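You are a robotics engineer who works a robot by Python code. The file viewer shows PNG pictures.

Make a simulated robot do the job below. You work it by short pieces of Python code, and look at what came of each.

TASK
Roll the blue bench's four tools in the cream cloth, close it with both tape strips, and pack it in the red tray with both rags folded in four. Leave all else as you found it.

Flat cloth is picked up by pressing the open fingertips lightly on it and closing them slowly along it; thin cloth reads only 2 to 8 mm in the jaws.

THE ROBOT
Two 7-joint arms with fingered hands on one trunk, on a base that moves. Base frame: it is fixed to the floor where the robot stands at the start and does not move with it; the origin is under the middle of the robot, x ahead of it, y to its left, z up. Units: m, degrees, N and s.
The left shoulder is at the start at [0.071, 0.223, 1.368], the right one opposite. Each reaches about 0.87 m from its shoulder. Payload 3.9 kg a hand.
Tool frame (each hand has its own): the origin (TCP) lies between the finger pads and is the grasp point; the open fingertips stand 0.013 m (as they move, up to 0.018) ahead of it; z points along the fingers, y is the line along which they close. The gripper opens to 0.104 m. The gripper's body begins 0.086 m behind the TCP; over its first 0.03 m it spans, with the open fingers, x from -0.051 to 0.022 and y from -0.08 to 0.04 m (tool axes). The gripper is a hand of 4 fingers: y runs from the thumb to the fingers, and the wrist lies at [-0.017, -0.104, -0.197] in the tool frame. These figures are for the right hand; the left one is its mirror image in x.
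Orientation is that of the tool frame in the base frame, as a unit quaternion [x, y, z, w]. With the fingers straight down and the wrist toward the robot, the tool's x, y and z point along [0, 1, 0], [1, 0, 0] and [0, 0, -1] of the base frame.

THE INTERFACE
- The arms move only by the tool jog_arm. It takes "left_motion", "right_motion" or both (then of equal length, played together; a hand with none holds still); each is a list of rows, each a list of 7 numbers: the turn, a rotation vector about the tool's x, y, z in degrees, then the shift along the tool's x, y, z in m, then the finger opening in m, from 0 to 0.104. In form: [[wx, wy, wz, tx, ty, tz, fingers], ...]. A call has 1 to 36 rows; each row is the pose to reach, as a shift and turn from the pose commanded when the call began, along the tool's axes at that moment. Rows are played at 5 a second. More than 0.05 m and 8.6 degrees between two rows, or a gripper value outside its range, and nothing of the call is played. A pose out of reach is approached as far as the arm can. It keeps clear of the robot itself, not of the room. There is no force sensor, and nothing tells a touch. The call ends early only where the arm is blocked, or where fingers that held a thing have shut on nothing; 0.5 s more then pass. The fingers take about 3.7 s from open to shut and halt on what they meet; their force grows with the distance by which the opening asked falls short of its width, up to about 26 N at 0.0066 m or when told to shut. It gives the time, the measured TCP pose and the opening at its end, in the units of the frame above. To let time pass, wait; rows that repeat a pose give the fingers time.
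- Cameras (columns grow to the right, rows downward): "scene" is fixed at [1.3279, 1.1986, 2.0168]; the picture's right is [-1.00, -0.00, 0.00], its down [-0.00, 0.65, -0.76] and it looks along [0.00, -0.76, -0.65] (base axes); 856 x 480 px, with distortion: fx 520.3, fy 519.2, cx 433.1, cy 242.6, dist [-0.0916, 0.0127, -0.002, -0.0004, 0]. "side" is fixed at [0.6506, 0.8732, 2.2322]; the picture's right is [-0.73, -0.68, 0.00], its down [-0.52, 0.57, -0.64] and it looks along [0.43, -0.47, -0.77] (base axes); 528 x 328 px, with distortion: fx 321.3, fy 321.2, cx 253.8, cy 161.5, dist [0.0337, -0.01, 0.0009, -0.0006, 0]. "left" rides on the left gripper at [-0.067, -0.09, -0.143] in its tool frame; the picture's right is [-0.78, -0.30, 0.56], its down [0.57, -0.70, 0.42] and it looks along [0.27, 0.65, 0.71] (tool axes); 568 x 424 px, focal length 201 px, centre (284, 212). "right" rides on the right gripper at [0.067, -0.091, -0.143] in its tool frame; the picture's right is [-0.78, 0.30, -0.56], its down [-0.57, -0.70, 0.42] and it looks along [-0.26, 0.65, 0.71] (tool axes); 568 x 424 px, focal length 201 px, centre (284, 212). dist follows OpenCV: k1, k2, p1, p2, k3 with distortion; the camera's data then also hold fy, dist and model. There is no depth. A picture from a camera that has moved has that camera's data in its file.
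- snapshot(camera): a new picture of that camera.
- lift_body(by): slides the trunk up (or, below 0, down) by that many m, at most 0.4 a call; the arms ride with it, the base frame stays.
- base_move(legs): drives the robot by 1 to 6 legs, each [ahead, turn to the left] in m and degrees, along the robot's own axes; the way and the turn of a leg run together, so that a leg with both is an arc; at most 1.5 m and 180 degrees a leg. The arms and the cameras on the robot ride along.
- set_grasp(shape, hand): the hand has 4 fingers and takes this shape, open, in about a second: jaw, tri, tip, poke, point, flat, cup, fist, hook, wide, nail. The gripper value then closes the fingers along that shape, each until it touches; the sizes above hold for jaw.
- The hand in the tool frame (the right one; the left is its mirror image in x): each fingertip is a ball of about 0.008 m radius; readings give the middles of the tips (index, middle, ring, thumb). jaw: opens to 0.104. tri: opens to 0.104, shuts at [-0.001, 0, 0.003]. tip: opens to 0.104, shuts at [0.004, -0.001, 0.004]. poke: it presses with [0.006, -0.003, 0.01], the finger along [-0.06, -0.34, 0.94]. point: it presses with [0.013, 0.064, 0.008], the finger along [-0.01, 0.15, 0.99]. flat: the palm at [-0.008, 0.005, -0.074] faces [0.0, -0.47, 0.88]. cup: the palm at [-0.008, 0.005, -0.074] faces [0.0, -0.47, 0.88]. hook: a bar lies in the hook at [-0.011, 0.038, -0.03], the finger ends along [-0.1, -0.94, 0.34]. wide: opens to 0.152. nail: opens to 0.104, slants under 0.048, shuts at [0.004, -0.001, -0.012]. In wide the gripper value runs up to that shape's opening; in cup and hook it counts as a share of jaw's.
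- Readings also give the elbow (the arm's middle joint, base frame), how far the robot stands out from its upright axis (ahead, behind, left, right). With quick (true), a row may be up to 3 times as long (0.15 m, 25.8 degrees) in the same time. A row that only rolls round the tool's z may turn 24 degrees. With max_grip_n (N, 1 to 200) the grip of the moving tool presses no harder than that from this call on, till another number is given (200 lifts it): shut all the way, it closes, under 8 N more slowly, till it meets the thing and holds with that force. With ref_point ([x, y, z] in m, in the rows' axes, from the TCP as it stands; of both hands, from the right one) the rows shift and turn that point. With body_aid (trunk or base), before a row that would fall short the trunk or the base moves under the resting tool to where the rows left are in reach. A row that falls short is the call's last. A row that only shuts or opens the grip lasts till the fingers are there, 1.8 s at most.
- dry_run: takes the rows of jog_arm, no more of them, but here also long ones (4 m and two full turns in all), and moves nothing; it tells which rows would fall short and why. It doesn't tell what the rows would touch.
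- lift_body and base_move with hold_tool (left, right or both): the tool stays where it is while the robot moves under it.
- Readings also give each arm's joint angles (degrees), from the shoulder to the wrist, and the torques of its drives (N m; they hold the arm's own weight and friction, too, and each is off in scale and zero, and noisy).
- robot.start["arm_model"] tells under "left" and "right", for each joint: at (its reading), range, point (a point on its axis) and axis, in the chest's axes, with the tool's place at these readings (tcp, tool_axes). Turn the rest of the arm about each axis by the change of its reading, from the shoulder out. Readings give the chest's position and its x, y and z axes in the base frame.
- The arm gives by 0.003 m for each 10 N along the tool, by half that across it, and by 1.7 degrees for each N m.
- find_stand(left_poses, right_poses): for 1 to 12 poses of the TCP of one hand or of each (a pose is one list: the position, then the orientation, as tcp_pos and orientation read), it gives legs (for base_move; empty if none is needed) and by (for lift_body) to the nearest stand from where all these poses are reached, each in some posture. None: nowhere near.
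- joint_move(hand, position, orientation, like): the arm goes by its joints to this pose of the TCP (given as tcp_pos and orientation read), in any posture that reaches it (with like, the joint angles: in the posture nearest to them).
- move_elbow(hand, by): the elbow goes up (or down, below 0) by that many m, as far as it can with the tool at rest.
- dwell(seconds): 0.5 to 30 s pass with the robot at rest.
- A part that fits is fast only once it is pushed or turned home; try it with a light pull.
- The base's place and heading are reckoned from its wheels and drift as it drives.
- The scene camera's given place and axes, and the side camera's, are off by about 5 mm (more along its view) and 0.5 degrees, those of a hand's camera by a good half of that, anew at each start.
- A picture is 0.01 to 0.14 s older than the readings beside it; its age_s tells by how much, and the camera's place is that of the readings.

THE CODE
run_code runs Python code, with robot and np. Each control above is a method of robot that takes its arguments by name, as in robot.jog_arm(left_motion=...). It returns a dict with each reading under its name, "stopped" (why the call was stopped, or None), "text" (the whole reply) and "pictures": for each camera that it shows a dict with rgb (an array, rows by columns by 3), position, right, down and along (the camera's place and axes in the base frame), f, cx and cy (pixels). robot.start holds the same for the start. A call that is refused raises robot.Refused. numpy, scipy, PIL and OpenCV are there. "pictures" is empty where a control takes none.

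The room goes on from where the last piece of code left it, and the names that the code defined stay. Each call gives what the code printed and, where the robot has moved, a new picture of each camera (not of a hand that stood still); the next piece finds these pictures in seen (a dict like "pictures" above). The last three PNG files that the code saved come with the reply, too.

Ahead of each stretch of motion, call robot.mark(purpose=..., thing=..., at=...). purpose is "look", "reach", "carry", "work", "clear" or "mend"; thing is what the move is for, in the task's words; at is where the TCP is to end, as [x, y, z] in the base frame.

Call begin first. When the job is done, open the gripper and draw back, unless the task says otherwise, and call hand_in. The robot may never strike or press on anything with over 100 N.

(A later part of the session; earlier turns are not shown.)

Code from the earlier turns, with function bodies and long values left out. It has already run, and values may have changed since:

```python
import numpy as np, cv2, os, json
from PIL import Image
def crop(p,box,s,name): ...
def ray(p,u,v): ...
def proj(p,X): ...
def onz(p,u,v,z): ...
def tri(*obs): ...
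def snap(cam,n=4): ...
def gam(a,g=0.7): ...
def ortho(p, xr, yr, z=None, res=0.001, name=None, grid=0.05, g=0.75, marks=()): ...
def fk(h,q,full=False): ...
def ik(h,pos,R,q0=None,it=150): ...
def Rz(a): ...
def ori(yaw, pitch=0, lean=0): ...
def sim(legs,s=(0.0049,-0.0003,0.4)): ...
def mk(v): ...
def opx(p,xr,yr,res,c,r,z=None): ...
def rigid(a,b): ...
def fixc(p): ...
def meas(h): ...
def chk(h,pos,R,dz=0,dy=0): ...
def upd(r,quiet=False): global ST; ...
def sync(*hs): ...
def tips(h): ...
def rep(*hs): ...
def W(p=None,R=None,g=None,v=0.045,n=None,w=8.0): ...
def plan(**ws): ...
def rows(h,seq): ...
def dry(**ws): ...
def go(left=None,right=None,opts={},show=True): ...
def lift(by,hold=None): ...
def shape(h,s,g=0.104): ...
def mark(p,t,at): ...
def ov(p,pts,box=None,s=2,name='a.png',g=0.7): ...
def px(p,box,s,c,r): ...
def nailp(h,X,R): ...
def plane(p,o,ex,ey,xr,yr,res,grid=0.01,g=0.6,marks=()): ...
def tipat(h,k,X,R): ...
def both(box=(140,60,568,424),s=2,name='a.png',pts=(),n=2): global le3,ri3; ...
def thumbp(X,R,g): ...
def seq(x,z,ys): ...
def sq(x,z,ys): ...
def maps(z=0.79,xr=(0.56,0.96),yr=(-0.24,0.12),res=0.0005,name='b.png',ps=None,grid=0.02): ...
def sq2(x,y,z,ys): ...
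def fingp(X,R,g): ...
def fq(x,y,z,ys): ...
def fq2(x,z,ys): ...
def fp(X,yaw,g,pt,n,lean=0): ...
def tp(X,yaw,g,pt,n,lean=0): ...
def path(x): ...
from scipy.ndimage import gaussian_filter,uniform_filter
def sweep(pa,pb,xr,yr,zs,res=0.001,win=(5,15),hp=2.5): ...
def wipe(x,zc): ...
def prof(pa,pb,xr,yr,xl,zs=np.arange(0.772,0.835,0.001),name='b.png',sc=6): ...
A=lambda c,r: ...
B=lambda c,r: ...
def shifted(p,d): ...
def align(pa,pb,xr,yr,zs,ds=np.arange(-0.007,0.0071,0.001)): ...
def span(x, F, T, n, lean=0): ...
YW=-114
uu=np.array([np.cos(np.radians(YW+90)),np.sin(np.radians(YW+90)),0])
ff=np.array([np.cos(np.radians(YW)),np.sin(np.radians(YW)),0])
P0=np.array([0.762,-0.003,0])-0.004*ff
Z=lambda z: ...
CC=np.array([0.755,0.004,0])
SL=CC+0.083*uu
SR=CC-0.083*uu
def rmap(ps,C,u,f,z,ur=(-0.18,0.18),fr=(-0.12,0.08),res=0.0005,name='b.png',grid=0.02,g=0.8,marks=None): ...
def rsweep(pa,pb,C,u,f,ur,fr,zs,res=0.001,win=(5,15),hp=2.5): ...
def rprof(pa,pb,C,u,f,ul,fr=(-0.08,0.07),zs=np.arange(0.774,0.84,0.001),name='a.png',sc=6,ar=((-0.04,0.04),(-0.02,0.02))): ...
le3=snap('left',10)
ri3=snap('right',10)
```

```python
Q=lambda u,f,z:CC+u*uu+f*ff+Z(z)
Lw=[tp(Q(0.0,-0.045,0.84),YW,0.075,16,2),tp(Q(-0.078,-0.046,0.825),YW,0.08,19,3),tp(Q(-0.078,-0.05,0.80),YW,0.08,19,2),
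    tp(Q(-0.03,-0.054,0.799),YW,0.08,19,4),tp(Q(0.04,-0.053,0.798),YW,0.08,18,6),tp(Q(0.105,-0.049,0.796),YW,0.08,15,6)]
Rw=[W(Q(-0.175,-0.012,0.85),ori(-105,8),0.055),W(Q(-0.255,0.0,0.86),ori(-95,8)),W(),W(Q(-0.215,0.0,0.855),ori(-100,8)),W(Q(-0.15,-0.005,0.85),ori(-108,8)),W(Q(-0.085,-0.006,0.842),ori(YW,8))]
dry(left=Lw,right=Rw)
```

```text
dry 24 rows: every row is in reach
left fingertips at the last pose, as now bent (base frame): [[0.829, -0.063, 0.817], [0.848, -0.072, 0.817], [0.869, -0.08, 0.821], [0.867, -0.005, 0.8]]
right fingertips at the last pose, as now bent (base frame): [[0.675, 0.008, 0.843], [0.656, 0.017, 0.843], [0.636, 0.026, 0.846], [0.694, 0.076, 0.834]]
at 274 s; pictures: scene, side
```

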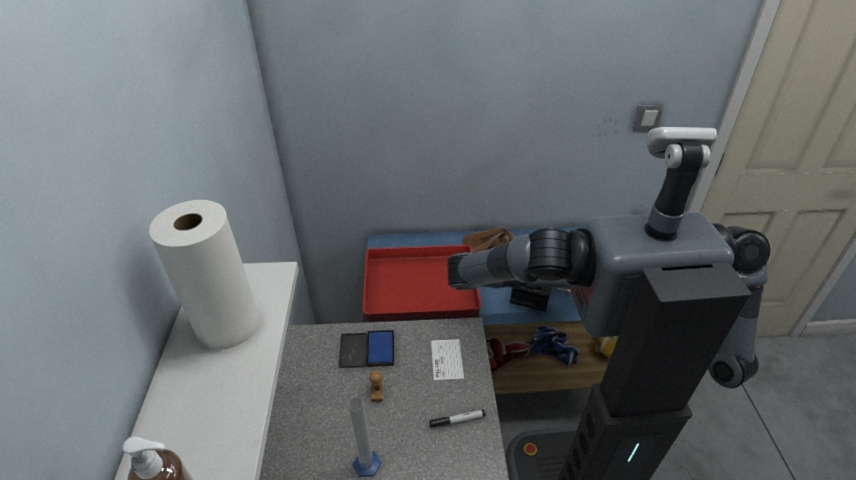

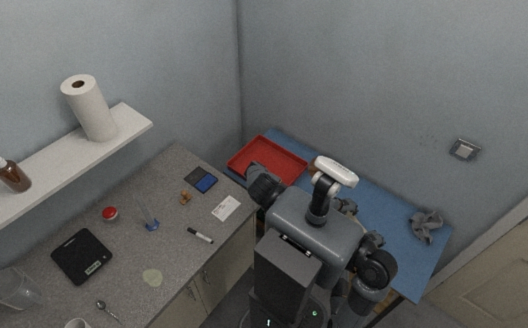

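```python
mark('work','cream cloth tail',Q(0.105,-0.003,0.812))
go(left=Lw[:4],right=Rw[:4])
both((160,60,568,424),2,'a.png',n=2)
```

```text
left joints allow a turn about the tool's z of: [170.0, -60.0]|right joints allow a turn about the tool's z of: [60.0, -70.0]
left p [0.7309 0.0252 0.8183] err mm [-0.6  0.2  0.8] deg [ 0.1 -0.2 -0.1] gap 0.0828 
   q [29.0, 24.5, -89.3, 101.2, -29.4, -61.5, 87.1] tq [7.52, -2.8, 5.65, 6.32, -1.26, 0.12, 0.06] elb [1.149, 0.222, 1.0251] 
   tips [[0.7018, -0.0117, 0.8299], [0.7215, -0.0223, 0.8299], [0.7443, -0.0299, 0.8346], [0.7494, 0.0669, 0.7998]]
right p [0.5583 0.0911 0.8551] err mm [-0.3 -0.3  0.1] deg [ 0.1 -0.  -0. ] gap 0.054 
   q [-49.4, 35.6, -18.2, 136.6, -22.9, -44.9, 54.9] tq [-2.4, 3.82, 3.11, 7.92, -1.02, 0.62, -0.01] elb [0.468, 0.5481, 1.1011] 
   tips [[0.5619, 0.0548, 0.8565], [0.5408, 0.0578, 0.8561], [0.5196, 0.0626, 0.8593], [0.5642, 0.1262, 0.8466]]
chest [0.8334, 0.4284, 1.2627] t 277.1
at 277 s; pictures: scene, right, left, side, a.png
```

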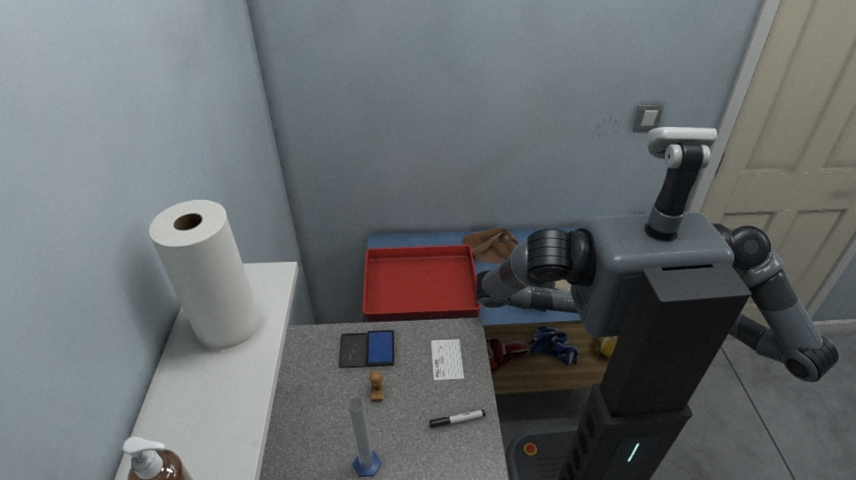

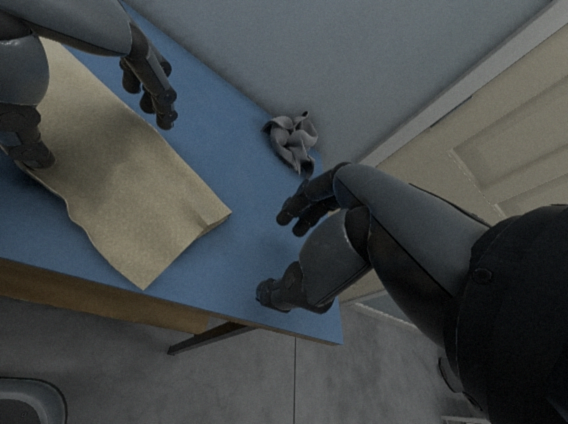

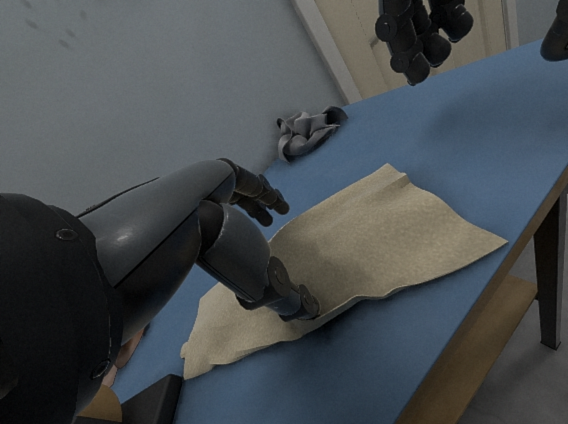

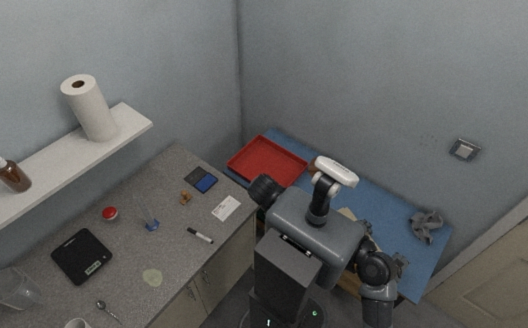

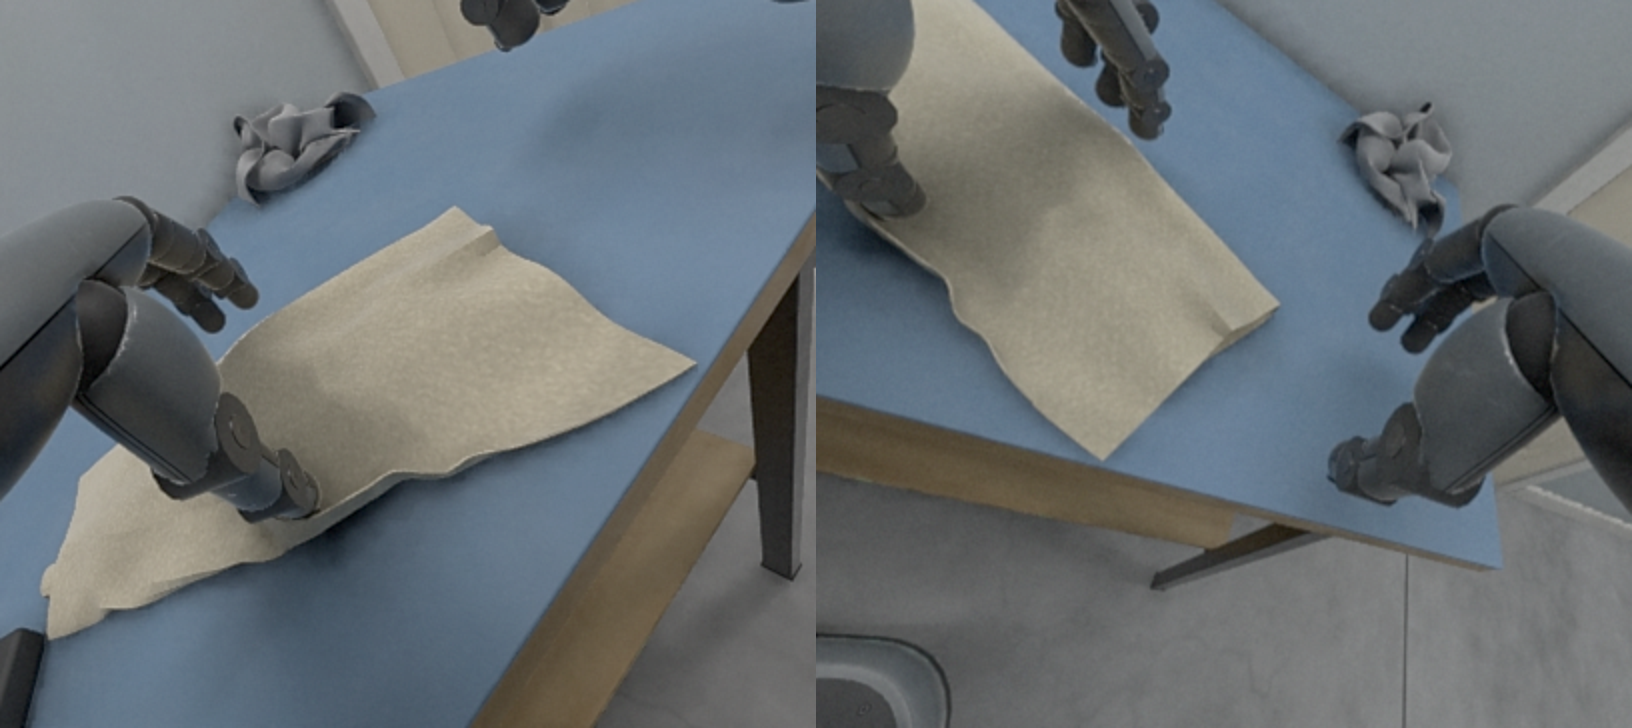

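```python
go(left=[tp(Q(0.005,-0.059,0.7975),YW,0.08,19,3),tp(Q(0.05,-0.058,0.797),YW,0.08,18,4),tp(Q(0.10,-0.054,0.796),YW,0.08,15,5),tp(Q(0.10,-0.068,0.793),YW,0.08,17,2)],
   right=[W(Q(-0.18,-0.003,0.852),ori(-104,8)),W(Q(-0.135,-0.006,0.848),ori(-109,8)),W(Q(-0.085,-0.008,0.842),ori(YW,8)),W()])
both((160,60,568,424),2,'a.png',n=2);rmap((le3,ri3),CC,uu,ff,0.795)
```

```text
left joints allow a turn about the tool's z of: [250.0, -50.0]|right joints allow a turn about the tool's z of: [30.0, -340.0]
left p [ 0.8557 -0.0157  0.8111] err mm [ 0.  -0.   1.2] deg [ 0.1 -0.1 -0. ] gap 0.0828 
   q [29.3, 45.9, -85.3, 108.9, -27.1, -47.8, 89.9] tq [8.92, 1.75, 5.94, 5.63, -0.89, 0.1, -0.01] elb [1.2429, 0.2349, 1.076] 
   tips [[0.8265, -0.053, 0.8212], [0.8462, -0.0635, 0.8211], [0.869, -0.0713, 0.8259], [0.8743, 0.0265, 0.7941]]
right p [0.6809 0.0457 0.8426] err mm [ 0.3 -0.2  0.6] deg [-0.1 -0.   0.1] gap 0.054 
   q [-31.6, 11.4, -37.4, 123.1, -47.0, -67.0, 63.3] tq [1.01, -0.63, -0.5, 8.2, -1.3, 0.39, 0.03] elb [0.5778, 0.4859, 1.007] 
   tips [[0.6757, 0.0096, 0.8441], [0.6559, 0.0176, 0.8436], [0.6365, 0.0274, 0.8469], [0.6951, 0.0783, 0.834]]
chest [0.8343, 0.4282, 1.2627] t 280.5
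at 280 s; pictures: scene, right, left, side, a.png, b.png
```

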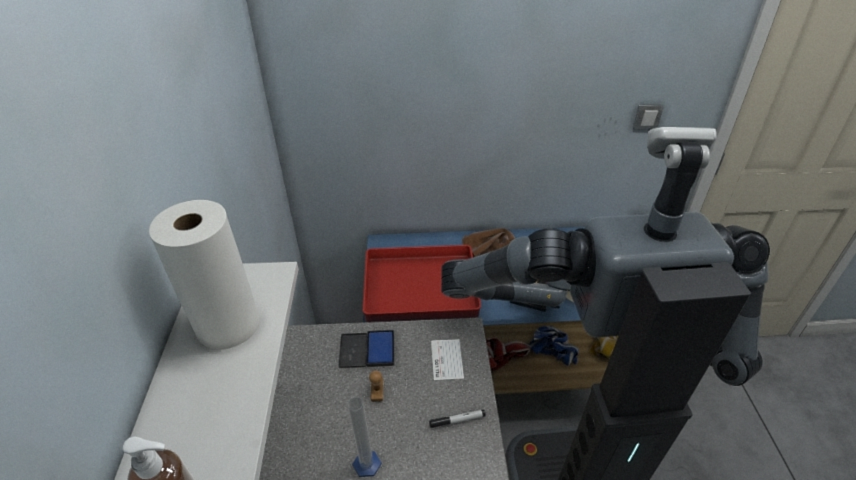

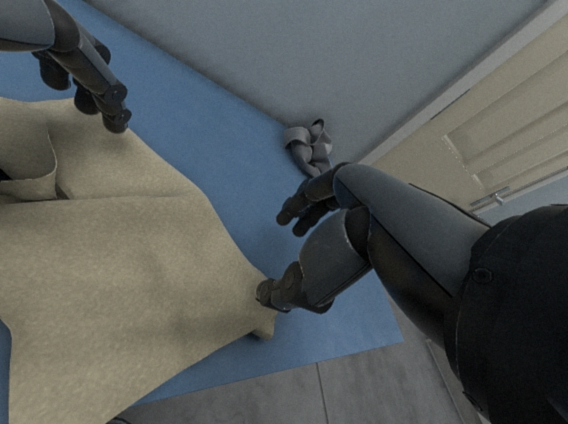

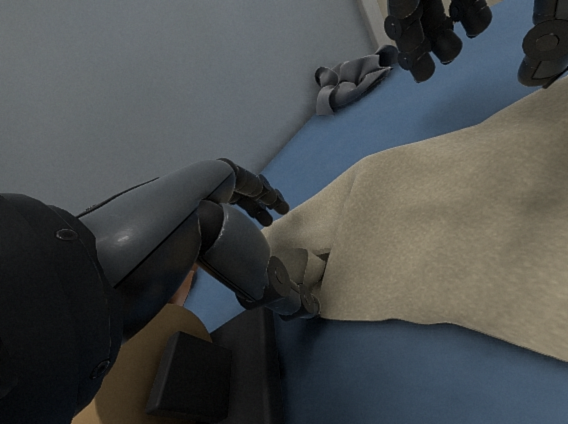

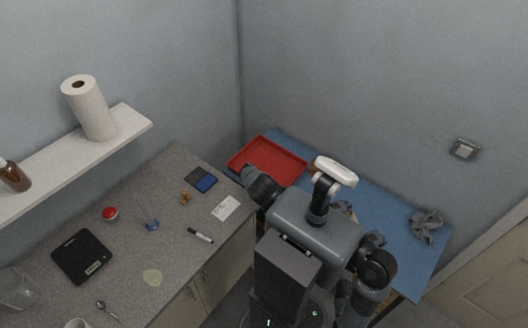

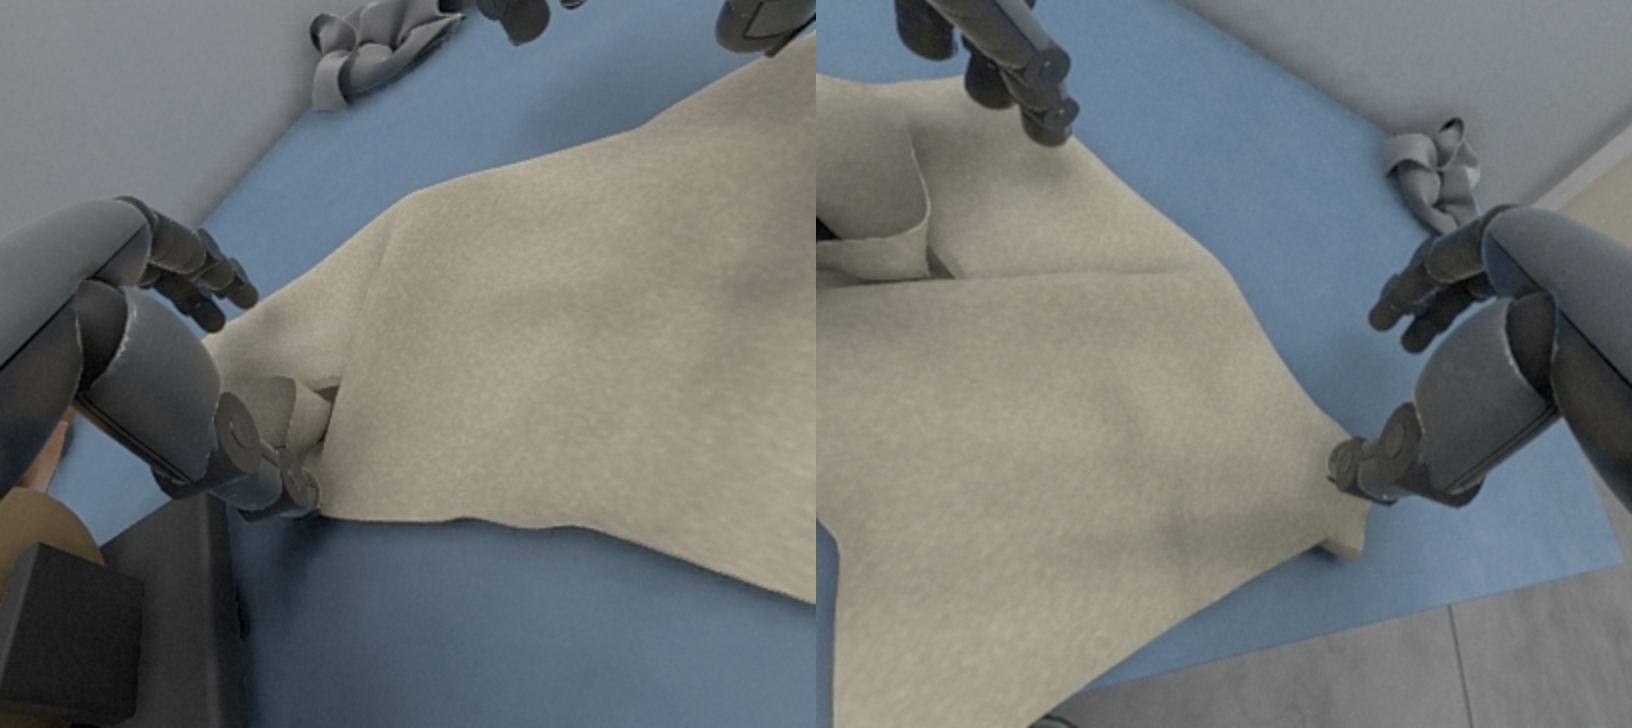

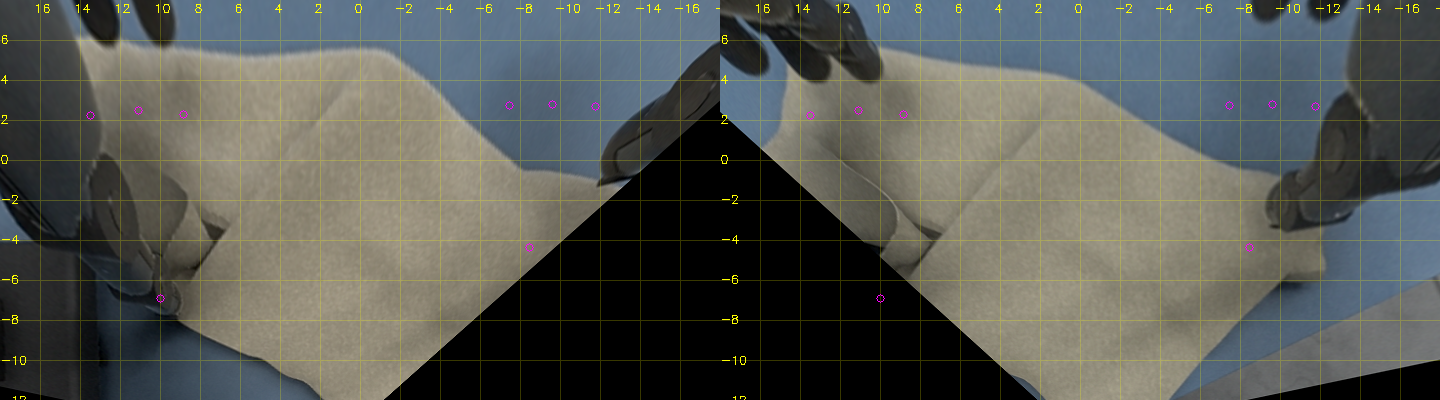

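```python
le3=snap('left',6);ri3=snap('right',6)
ov(le3,[],(130,60,568,424),3,'a.png',g=0.9);ov(ri3,[],(0,40,400,424),3,'b.png',g=0.9)
rmap((le3,ri3),CC,uu,ff,0.80,fr=(-0.2,0.08),name='c.png')
```

```text
at 280 s; pictures: a.png, b.png, c.png
```

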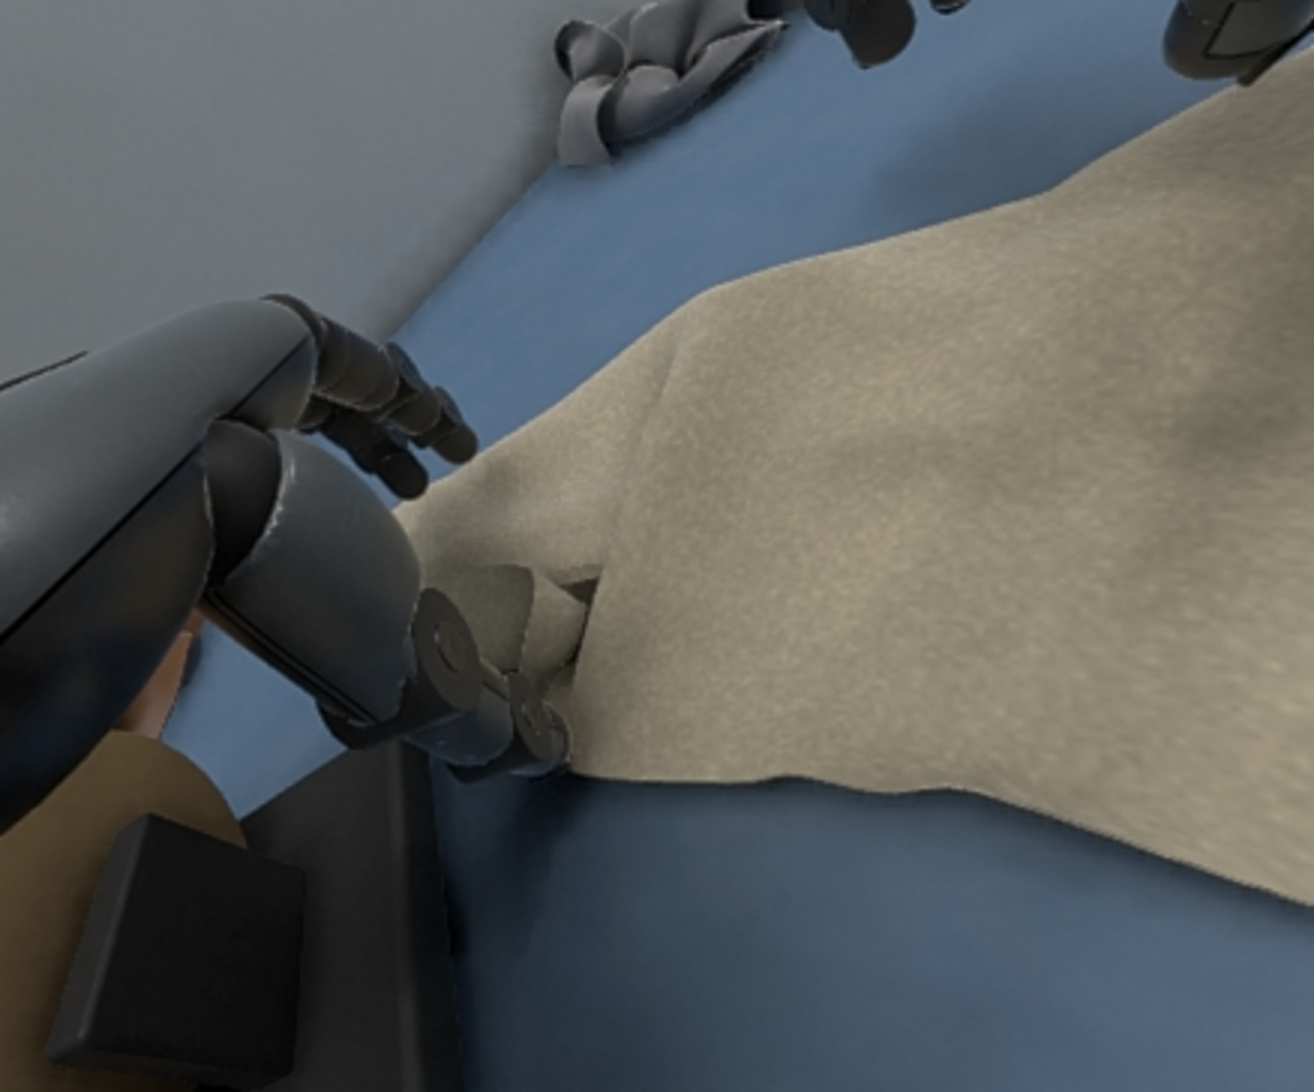

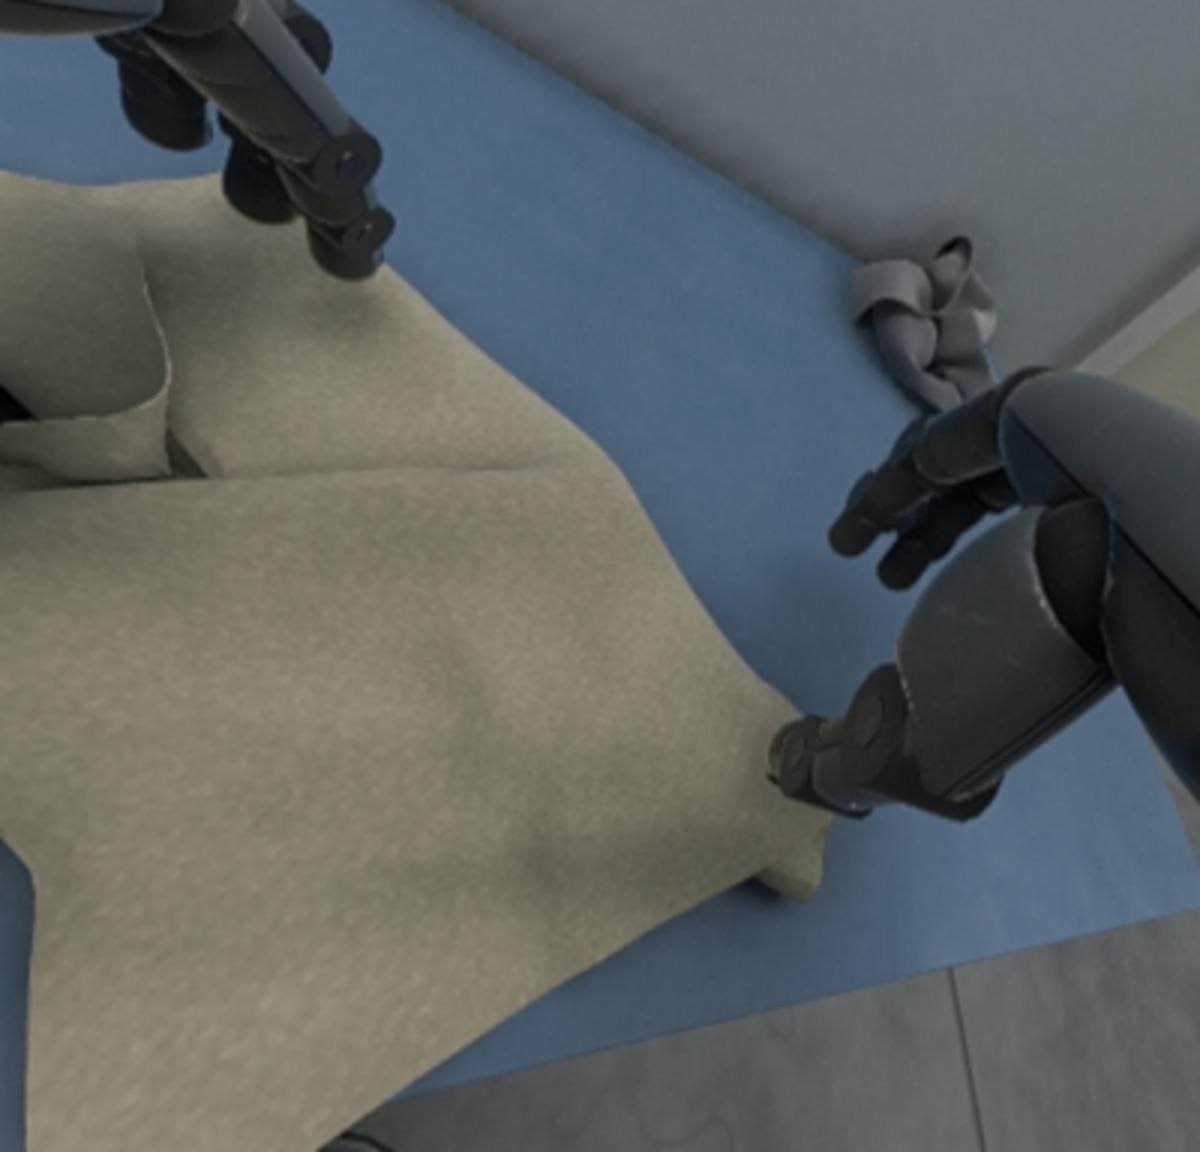

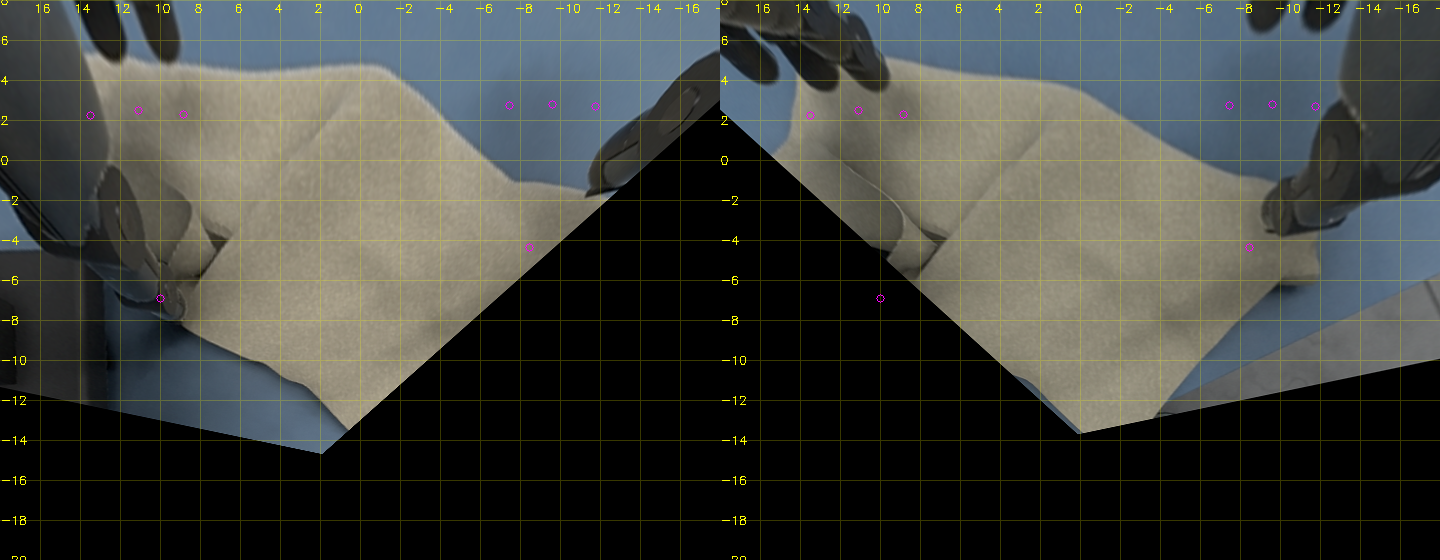

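```python
mark('mend','cream cloth tail',(0.69,0.07,0.805))
Lw=[tp(Q(0.103,-0.066,0.825),YW,0.075,15,3),W(Q(0.115,0.0,0.87),ori(YW,8),0.06),W(),W(),W()]
Rw=[W(n=3),tp((0.755,0.108,0.822),-95,0.055,24,3),tp((0.762,0.108,0.7875),-95,0.055,26,4),tp((0.72,0.107,0.7875),-95,0.055,26,4),tp((0.69,0.102,0.7875),-95,0.055,26,3)]
r=robot.dry_run(**{h+'_motion':rows(h,o) for h,o in plan(left=Lw,right=Rw).items()});print(r['text'])
if 'every row is in reach' in r['text']:
    go(left=Lw,right=Rw)
    both((120,40,568,424),1.8,'a.png',n=2);rmap((le3,ri3),CC,uu,ff,0.795,fr=(-0.15,0.08))
```

```text
every row is in reach
left fingertips at the last pose, as now bent (base frame): [[0.831, -0.081, 0.873], [0.85, -0.091, 0.874], [0.872, -0.1, 0.878], [0.879, 0.002, 0.861]]
right fingertips at the last pose, as now bent (base frame): [[0.695, 0.038, 0.818], [0.674, 0.04, 0.818], [0.652, 0.043, 0.82], [0.69, 0.103, 0.787]]
left joints allow a turn about the tool's z of: [210.0, -90.0]|right joints allow a turn about the tool's z of: [60.0, -140.0]
left p [ 0.8603 -0.0428  0.8712] err mm [ 0.2 -0.   1.2] deg [-0.2 -0.1  0.2] gap 0.0608 
   q [41.9, 49.2, -83.9, 118.5, 0.7, -55.4, 77.6] tq [10.93, 2.51, 7.48, 4.87, -1.13, 0.22, 0.02] elb [1.247, 0.1891, 1.1219] 
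   tips [[0.8356, -0.0735, 0.8726], [0.8552, -0.0827, 0.8729], [0.8756, -0.0901, 0.8772], [0.8765, -0.0079, 0.8623]]
right p [0.6889 0.072  0.8083] err mm [1.6 0.5 2.5] deg [-0.2 -0.3  0. ] gap 0.0562 
   q [-36.5, 32.1, -39.7, 113.9, -75.6, -41.7, 97.6] tq [-2.75, 2.92, 1.34, 4.39, -0.19, -0.5, -0.23] elb [0.4829, 0.504, 1.0521] 
   tips [[0.6958, 0.0383, 0.8206], [0.6744, 0.0394, 0.8203], [0.653, 0.0433, 0.823], [0.6921, 0.1025, 0.7899]]
chest [0.8344, 0.4289, 1.2628] t 284.4
at 285 s; pictures: scene, right, left, side, a.png, b.png
```

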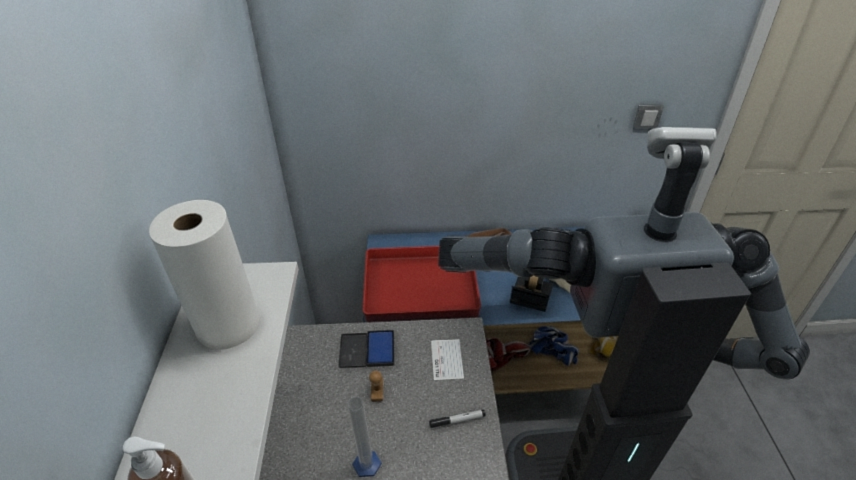

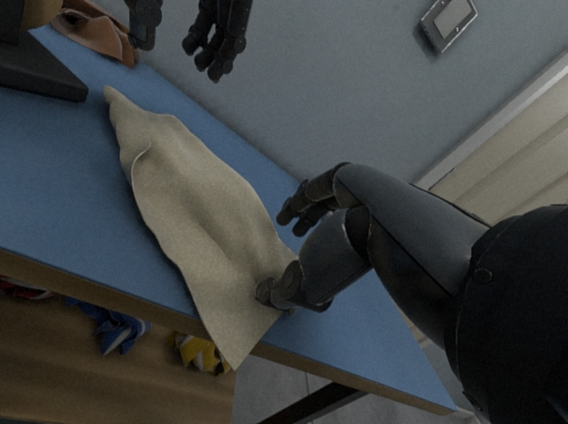

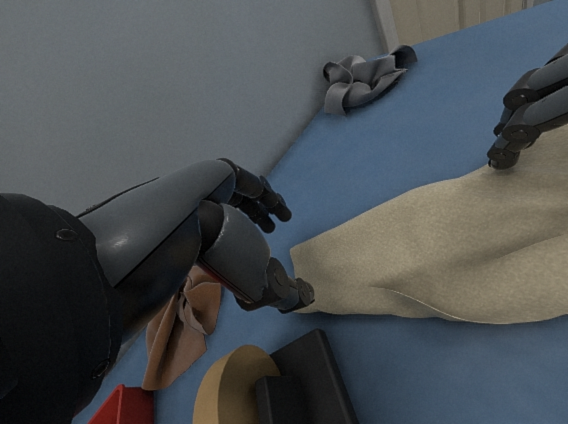

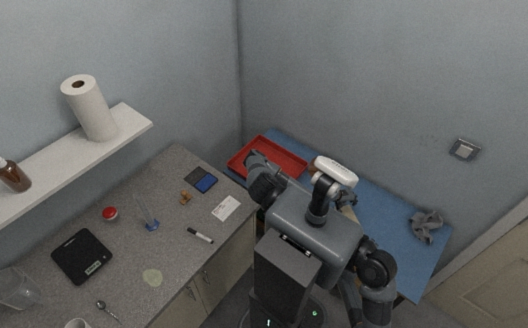

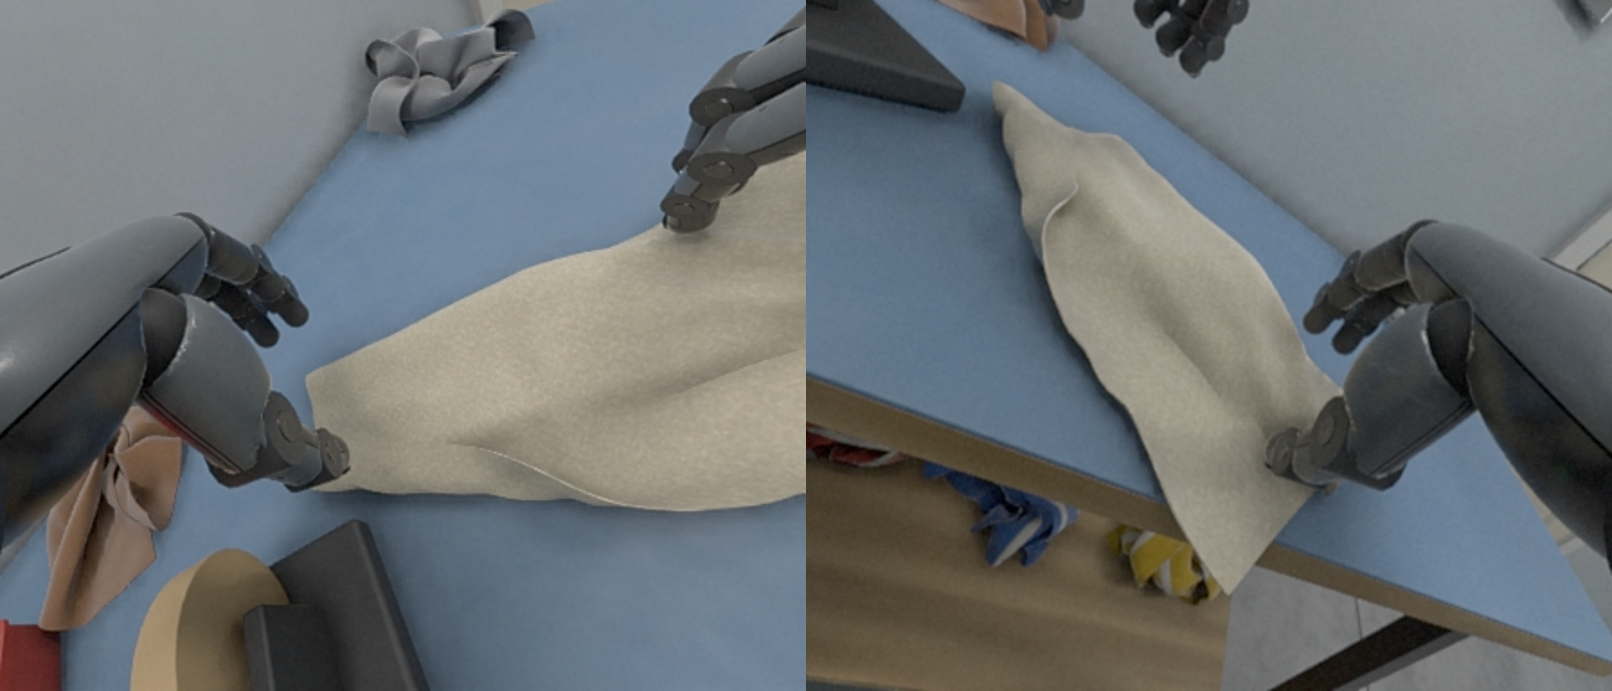

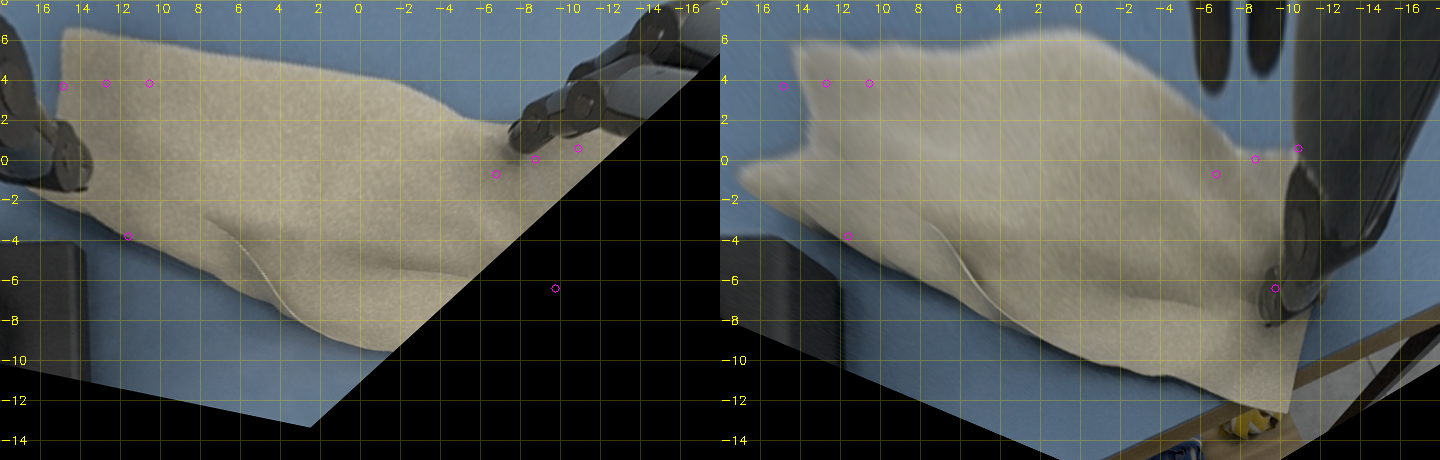

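```python
def sp3(F,T,n,lean=0):
    F=np.array(F,float);T=np.array(T,float);d=F-T;g=np.linalg.norm(d)-0.016
    return tp(T,np.degrees(np.arctan2(d[1],d[0])),float(np.clip(g,0,0.104)),np.degrees(np.arctan2(d[2],np.hypot(d[0],d[1]))),n,lean)
mark('work','cream cloth tail',Q(0.06,-0.02,0.803))
Fa=Q(0.045,0.032,0.803)
go(left=[W(n=2),sp3(Q(0.05,0.032,0.84),Q(0.056,-0.036,0.835),3),sp3(Q(0.045,0.032,0.808),Q(0.052,-0.038,0.802),4),sp3(Fa,Q(0.052,-0.04,0.798),2)],
   right=[tp((0.688,0.102,0.815),-97,0.055,20,2),W(Q(-0.125,-0.025,0.845),ori(-112,10),0.055,n=3),W(),W()])
both((160,40,568,424),2,'a.png',n=2)
```

```text
left joints allow a turn about the tool's z of: [190.0, -40.0]|right joints allow a turn about the tool's z of: [40.0, -340.0]
left p [ 0.8001 -0.0124  0.8081] err mm [-0.9 -0.5  4.6] deg [-0.5  0.3 -0.1] gap 0.0562 
   q [40.8, 36.5, -89.0, 107.0, -0.6, -53.4, 75.7] tq [7.59, 1.56, 4.61, 3.49, -0.25, 0.03, -0.01] elb [1.1961, 0.177, 1.0841] 
   tips [[0.7733, -0.0391, 0.8065], [0.7914, -0.05, 0.8074], [0.8102, -0.0598, 0.811], [0.8179, 0.0198, 0.8029]]
right p [0.6512 0.0784 0.8449] err mm [ 0.2  0.7 -0.1] deg [-0.3 -0.1 -0.2] gap 0.0562 
   q [-37.7, 23.1, -37.5, 128.4, -47.5, -62.7, 70.8] tq [-0.49, 1.08, 0.45, 8.37, -1.27, 0.29, 0.0] elb [0.5239, 0.5141, 1.039] 
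   tips [[0.6471, 0.0422, 0.8477], [0.627, 0.0497, 0.8472], [0.6074, 0.059, 0.8504], [0.665, 0.1116, 0.8352]]
chest [0.8341, 0.4291, 1.2637] t 287.2
at 287 s; pictures: scene, right, left, side, a.png
```

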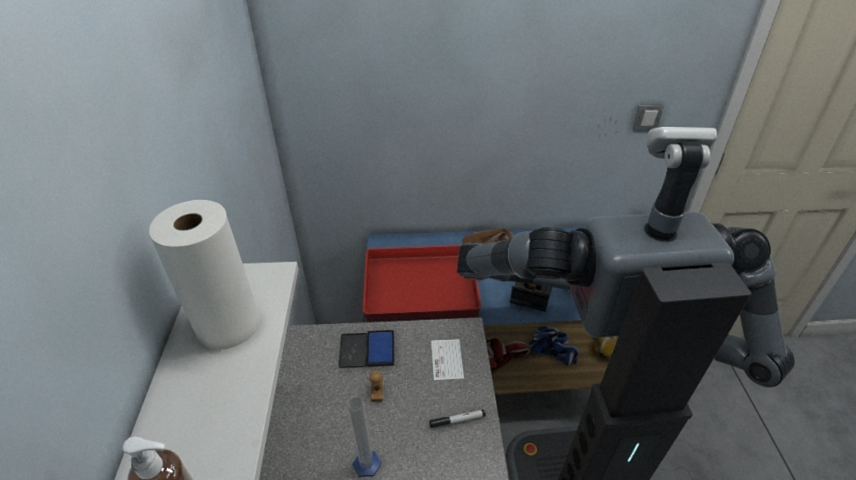

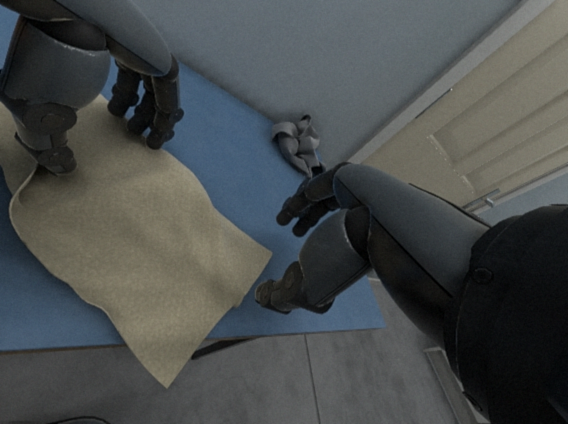

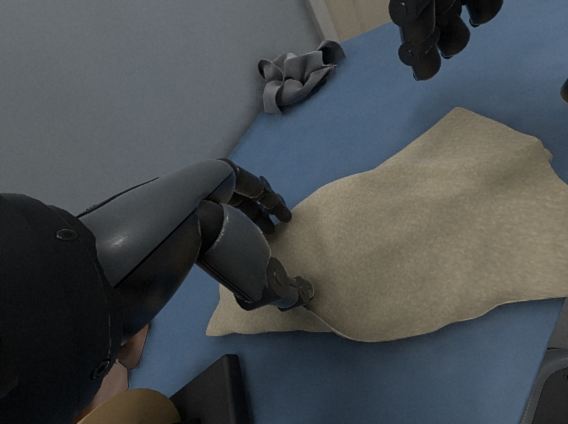

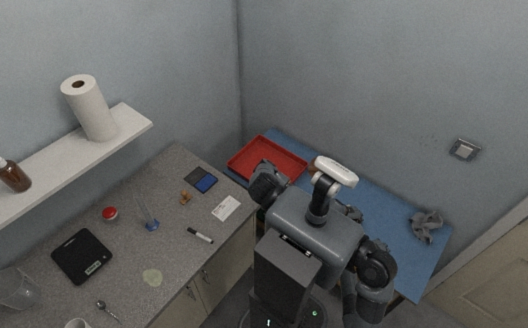

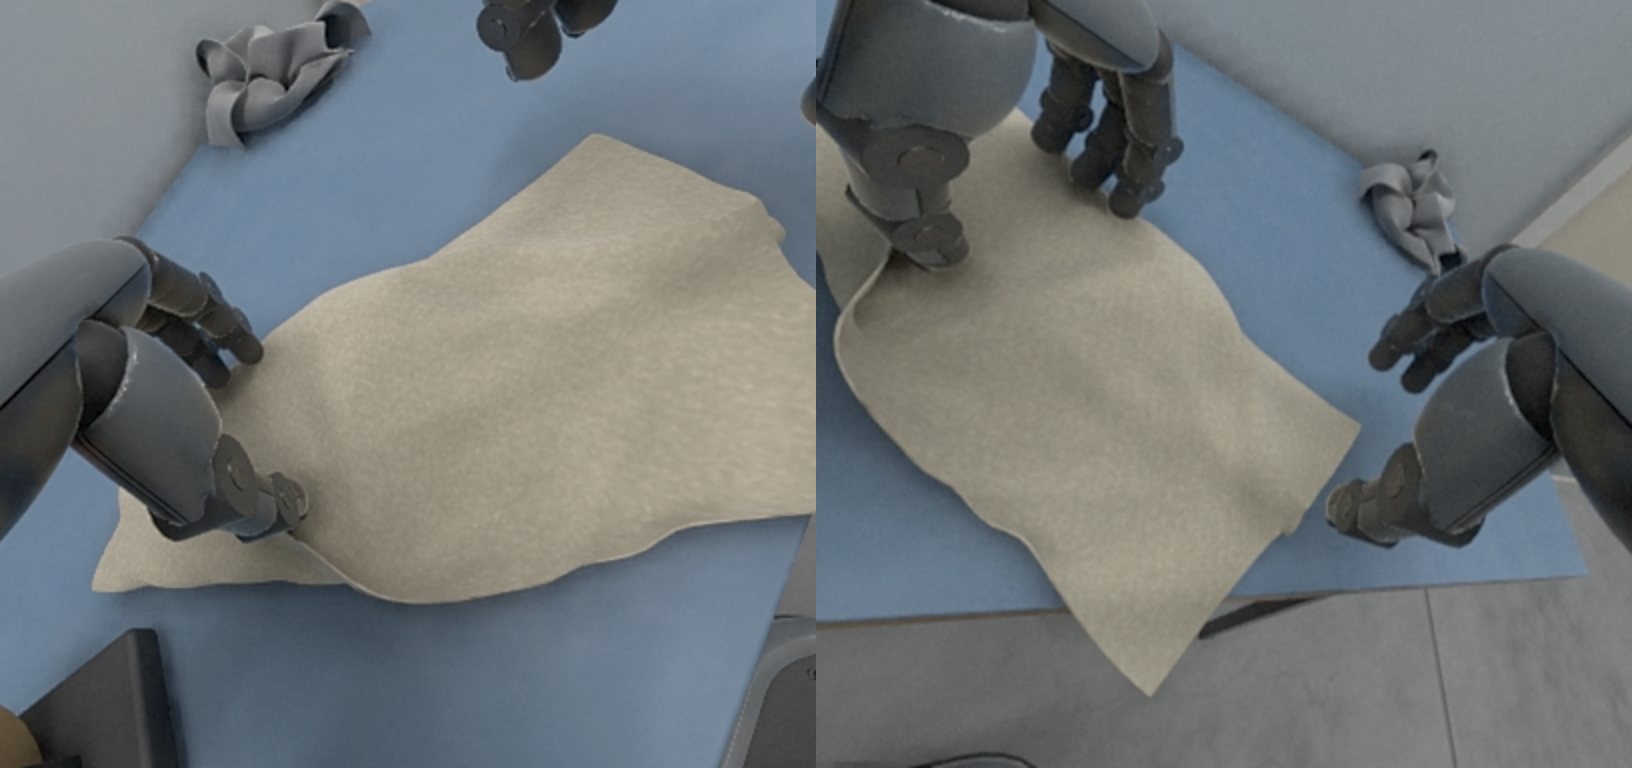

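```python
Fa=Q(0.045,0.032,0.8045)
go(left=[sp3(Fa,Q(0.056,-0.046,0.8025),2),sp3(Fa,Q(0.068,-0.06,0.799),4),sp3(Fa,Q(0.082,-0.08,0.794),5)])
both((120,40,568,424),1.8,'a.png',n=2);rmap((le3,ri3),CC,uu,ff,0.795,fr=(-0.15,0.08))
```

```text
left joints allow a turn about the tool's z of: [180.0, -60.0]
left p [0.8229 0.0002 0.8035] err mm [-0.1 -0.1  1.3] deg [-0.2  0.1 -0.1] gap 0.0979 
   q [42.9, 44.4, -92.1, 110.1, 0.3, -40.6, 68.1] tq [9.21, 1.93, 6.35, 4.29, -0.61, 0.2, 0.03] elb [1.2279, 0.18, 1.1081] 
   tips [[0.775, -0.0346, 0.8058], [0.7886, -0.0541, 0.8052], [0.809, -0.0665, 0.8076], [0.8625, 0.0436, 0.7961]]
chest [0.8342, 0.4284, 1.2624] t 290.1
at 290 s; pictures: scene, left, side, a.png, b.png
```

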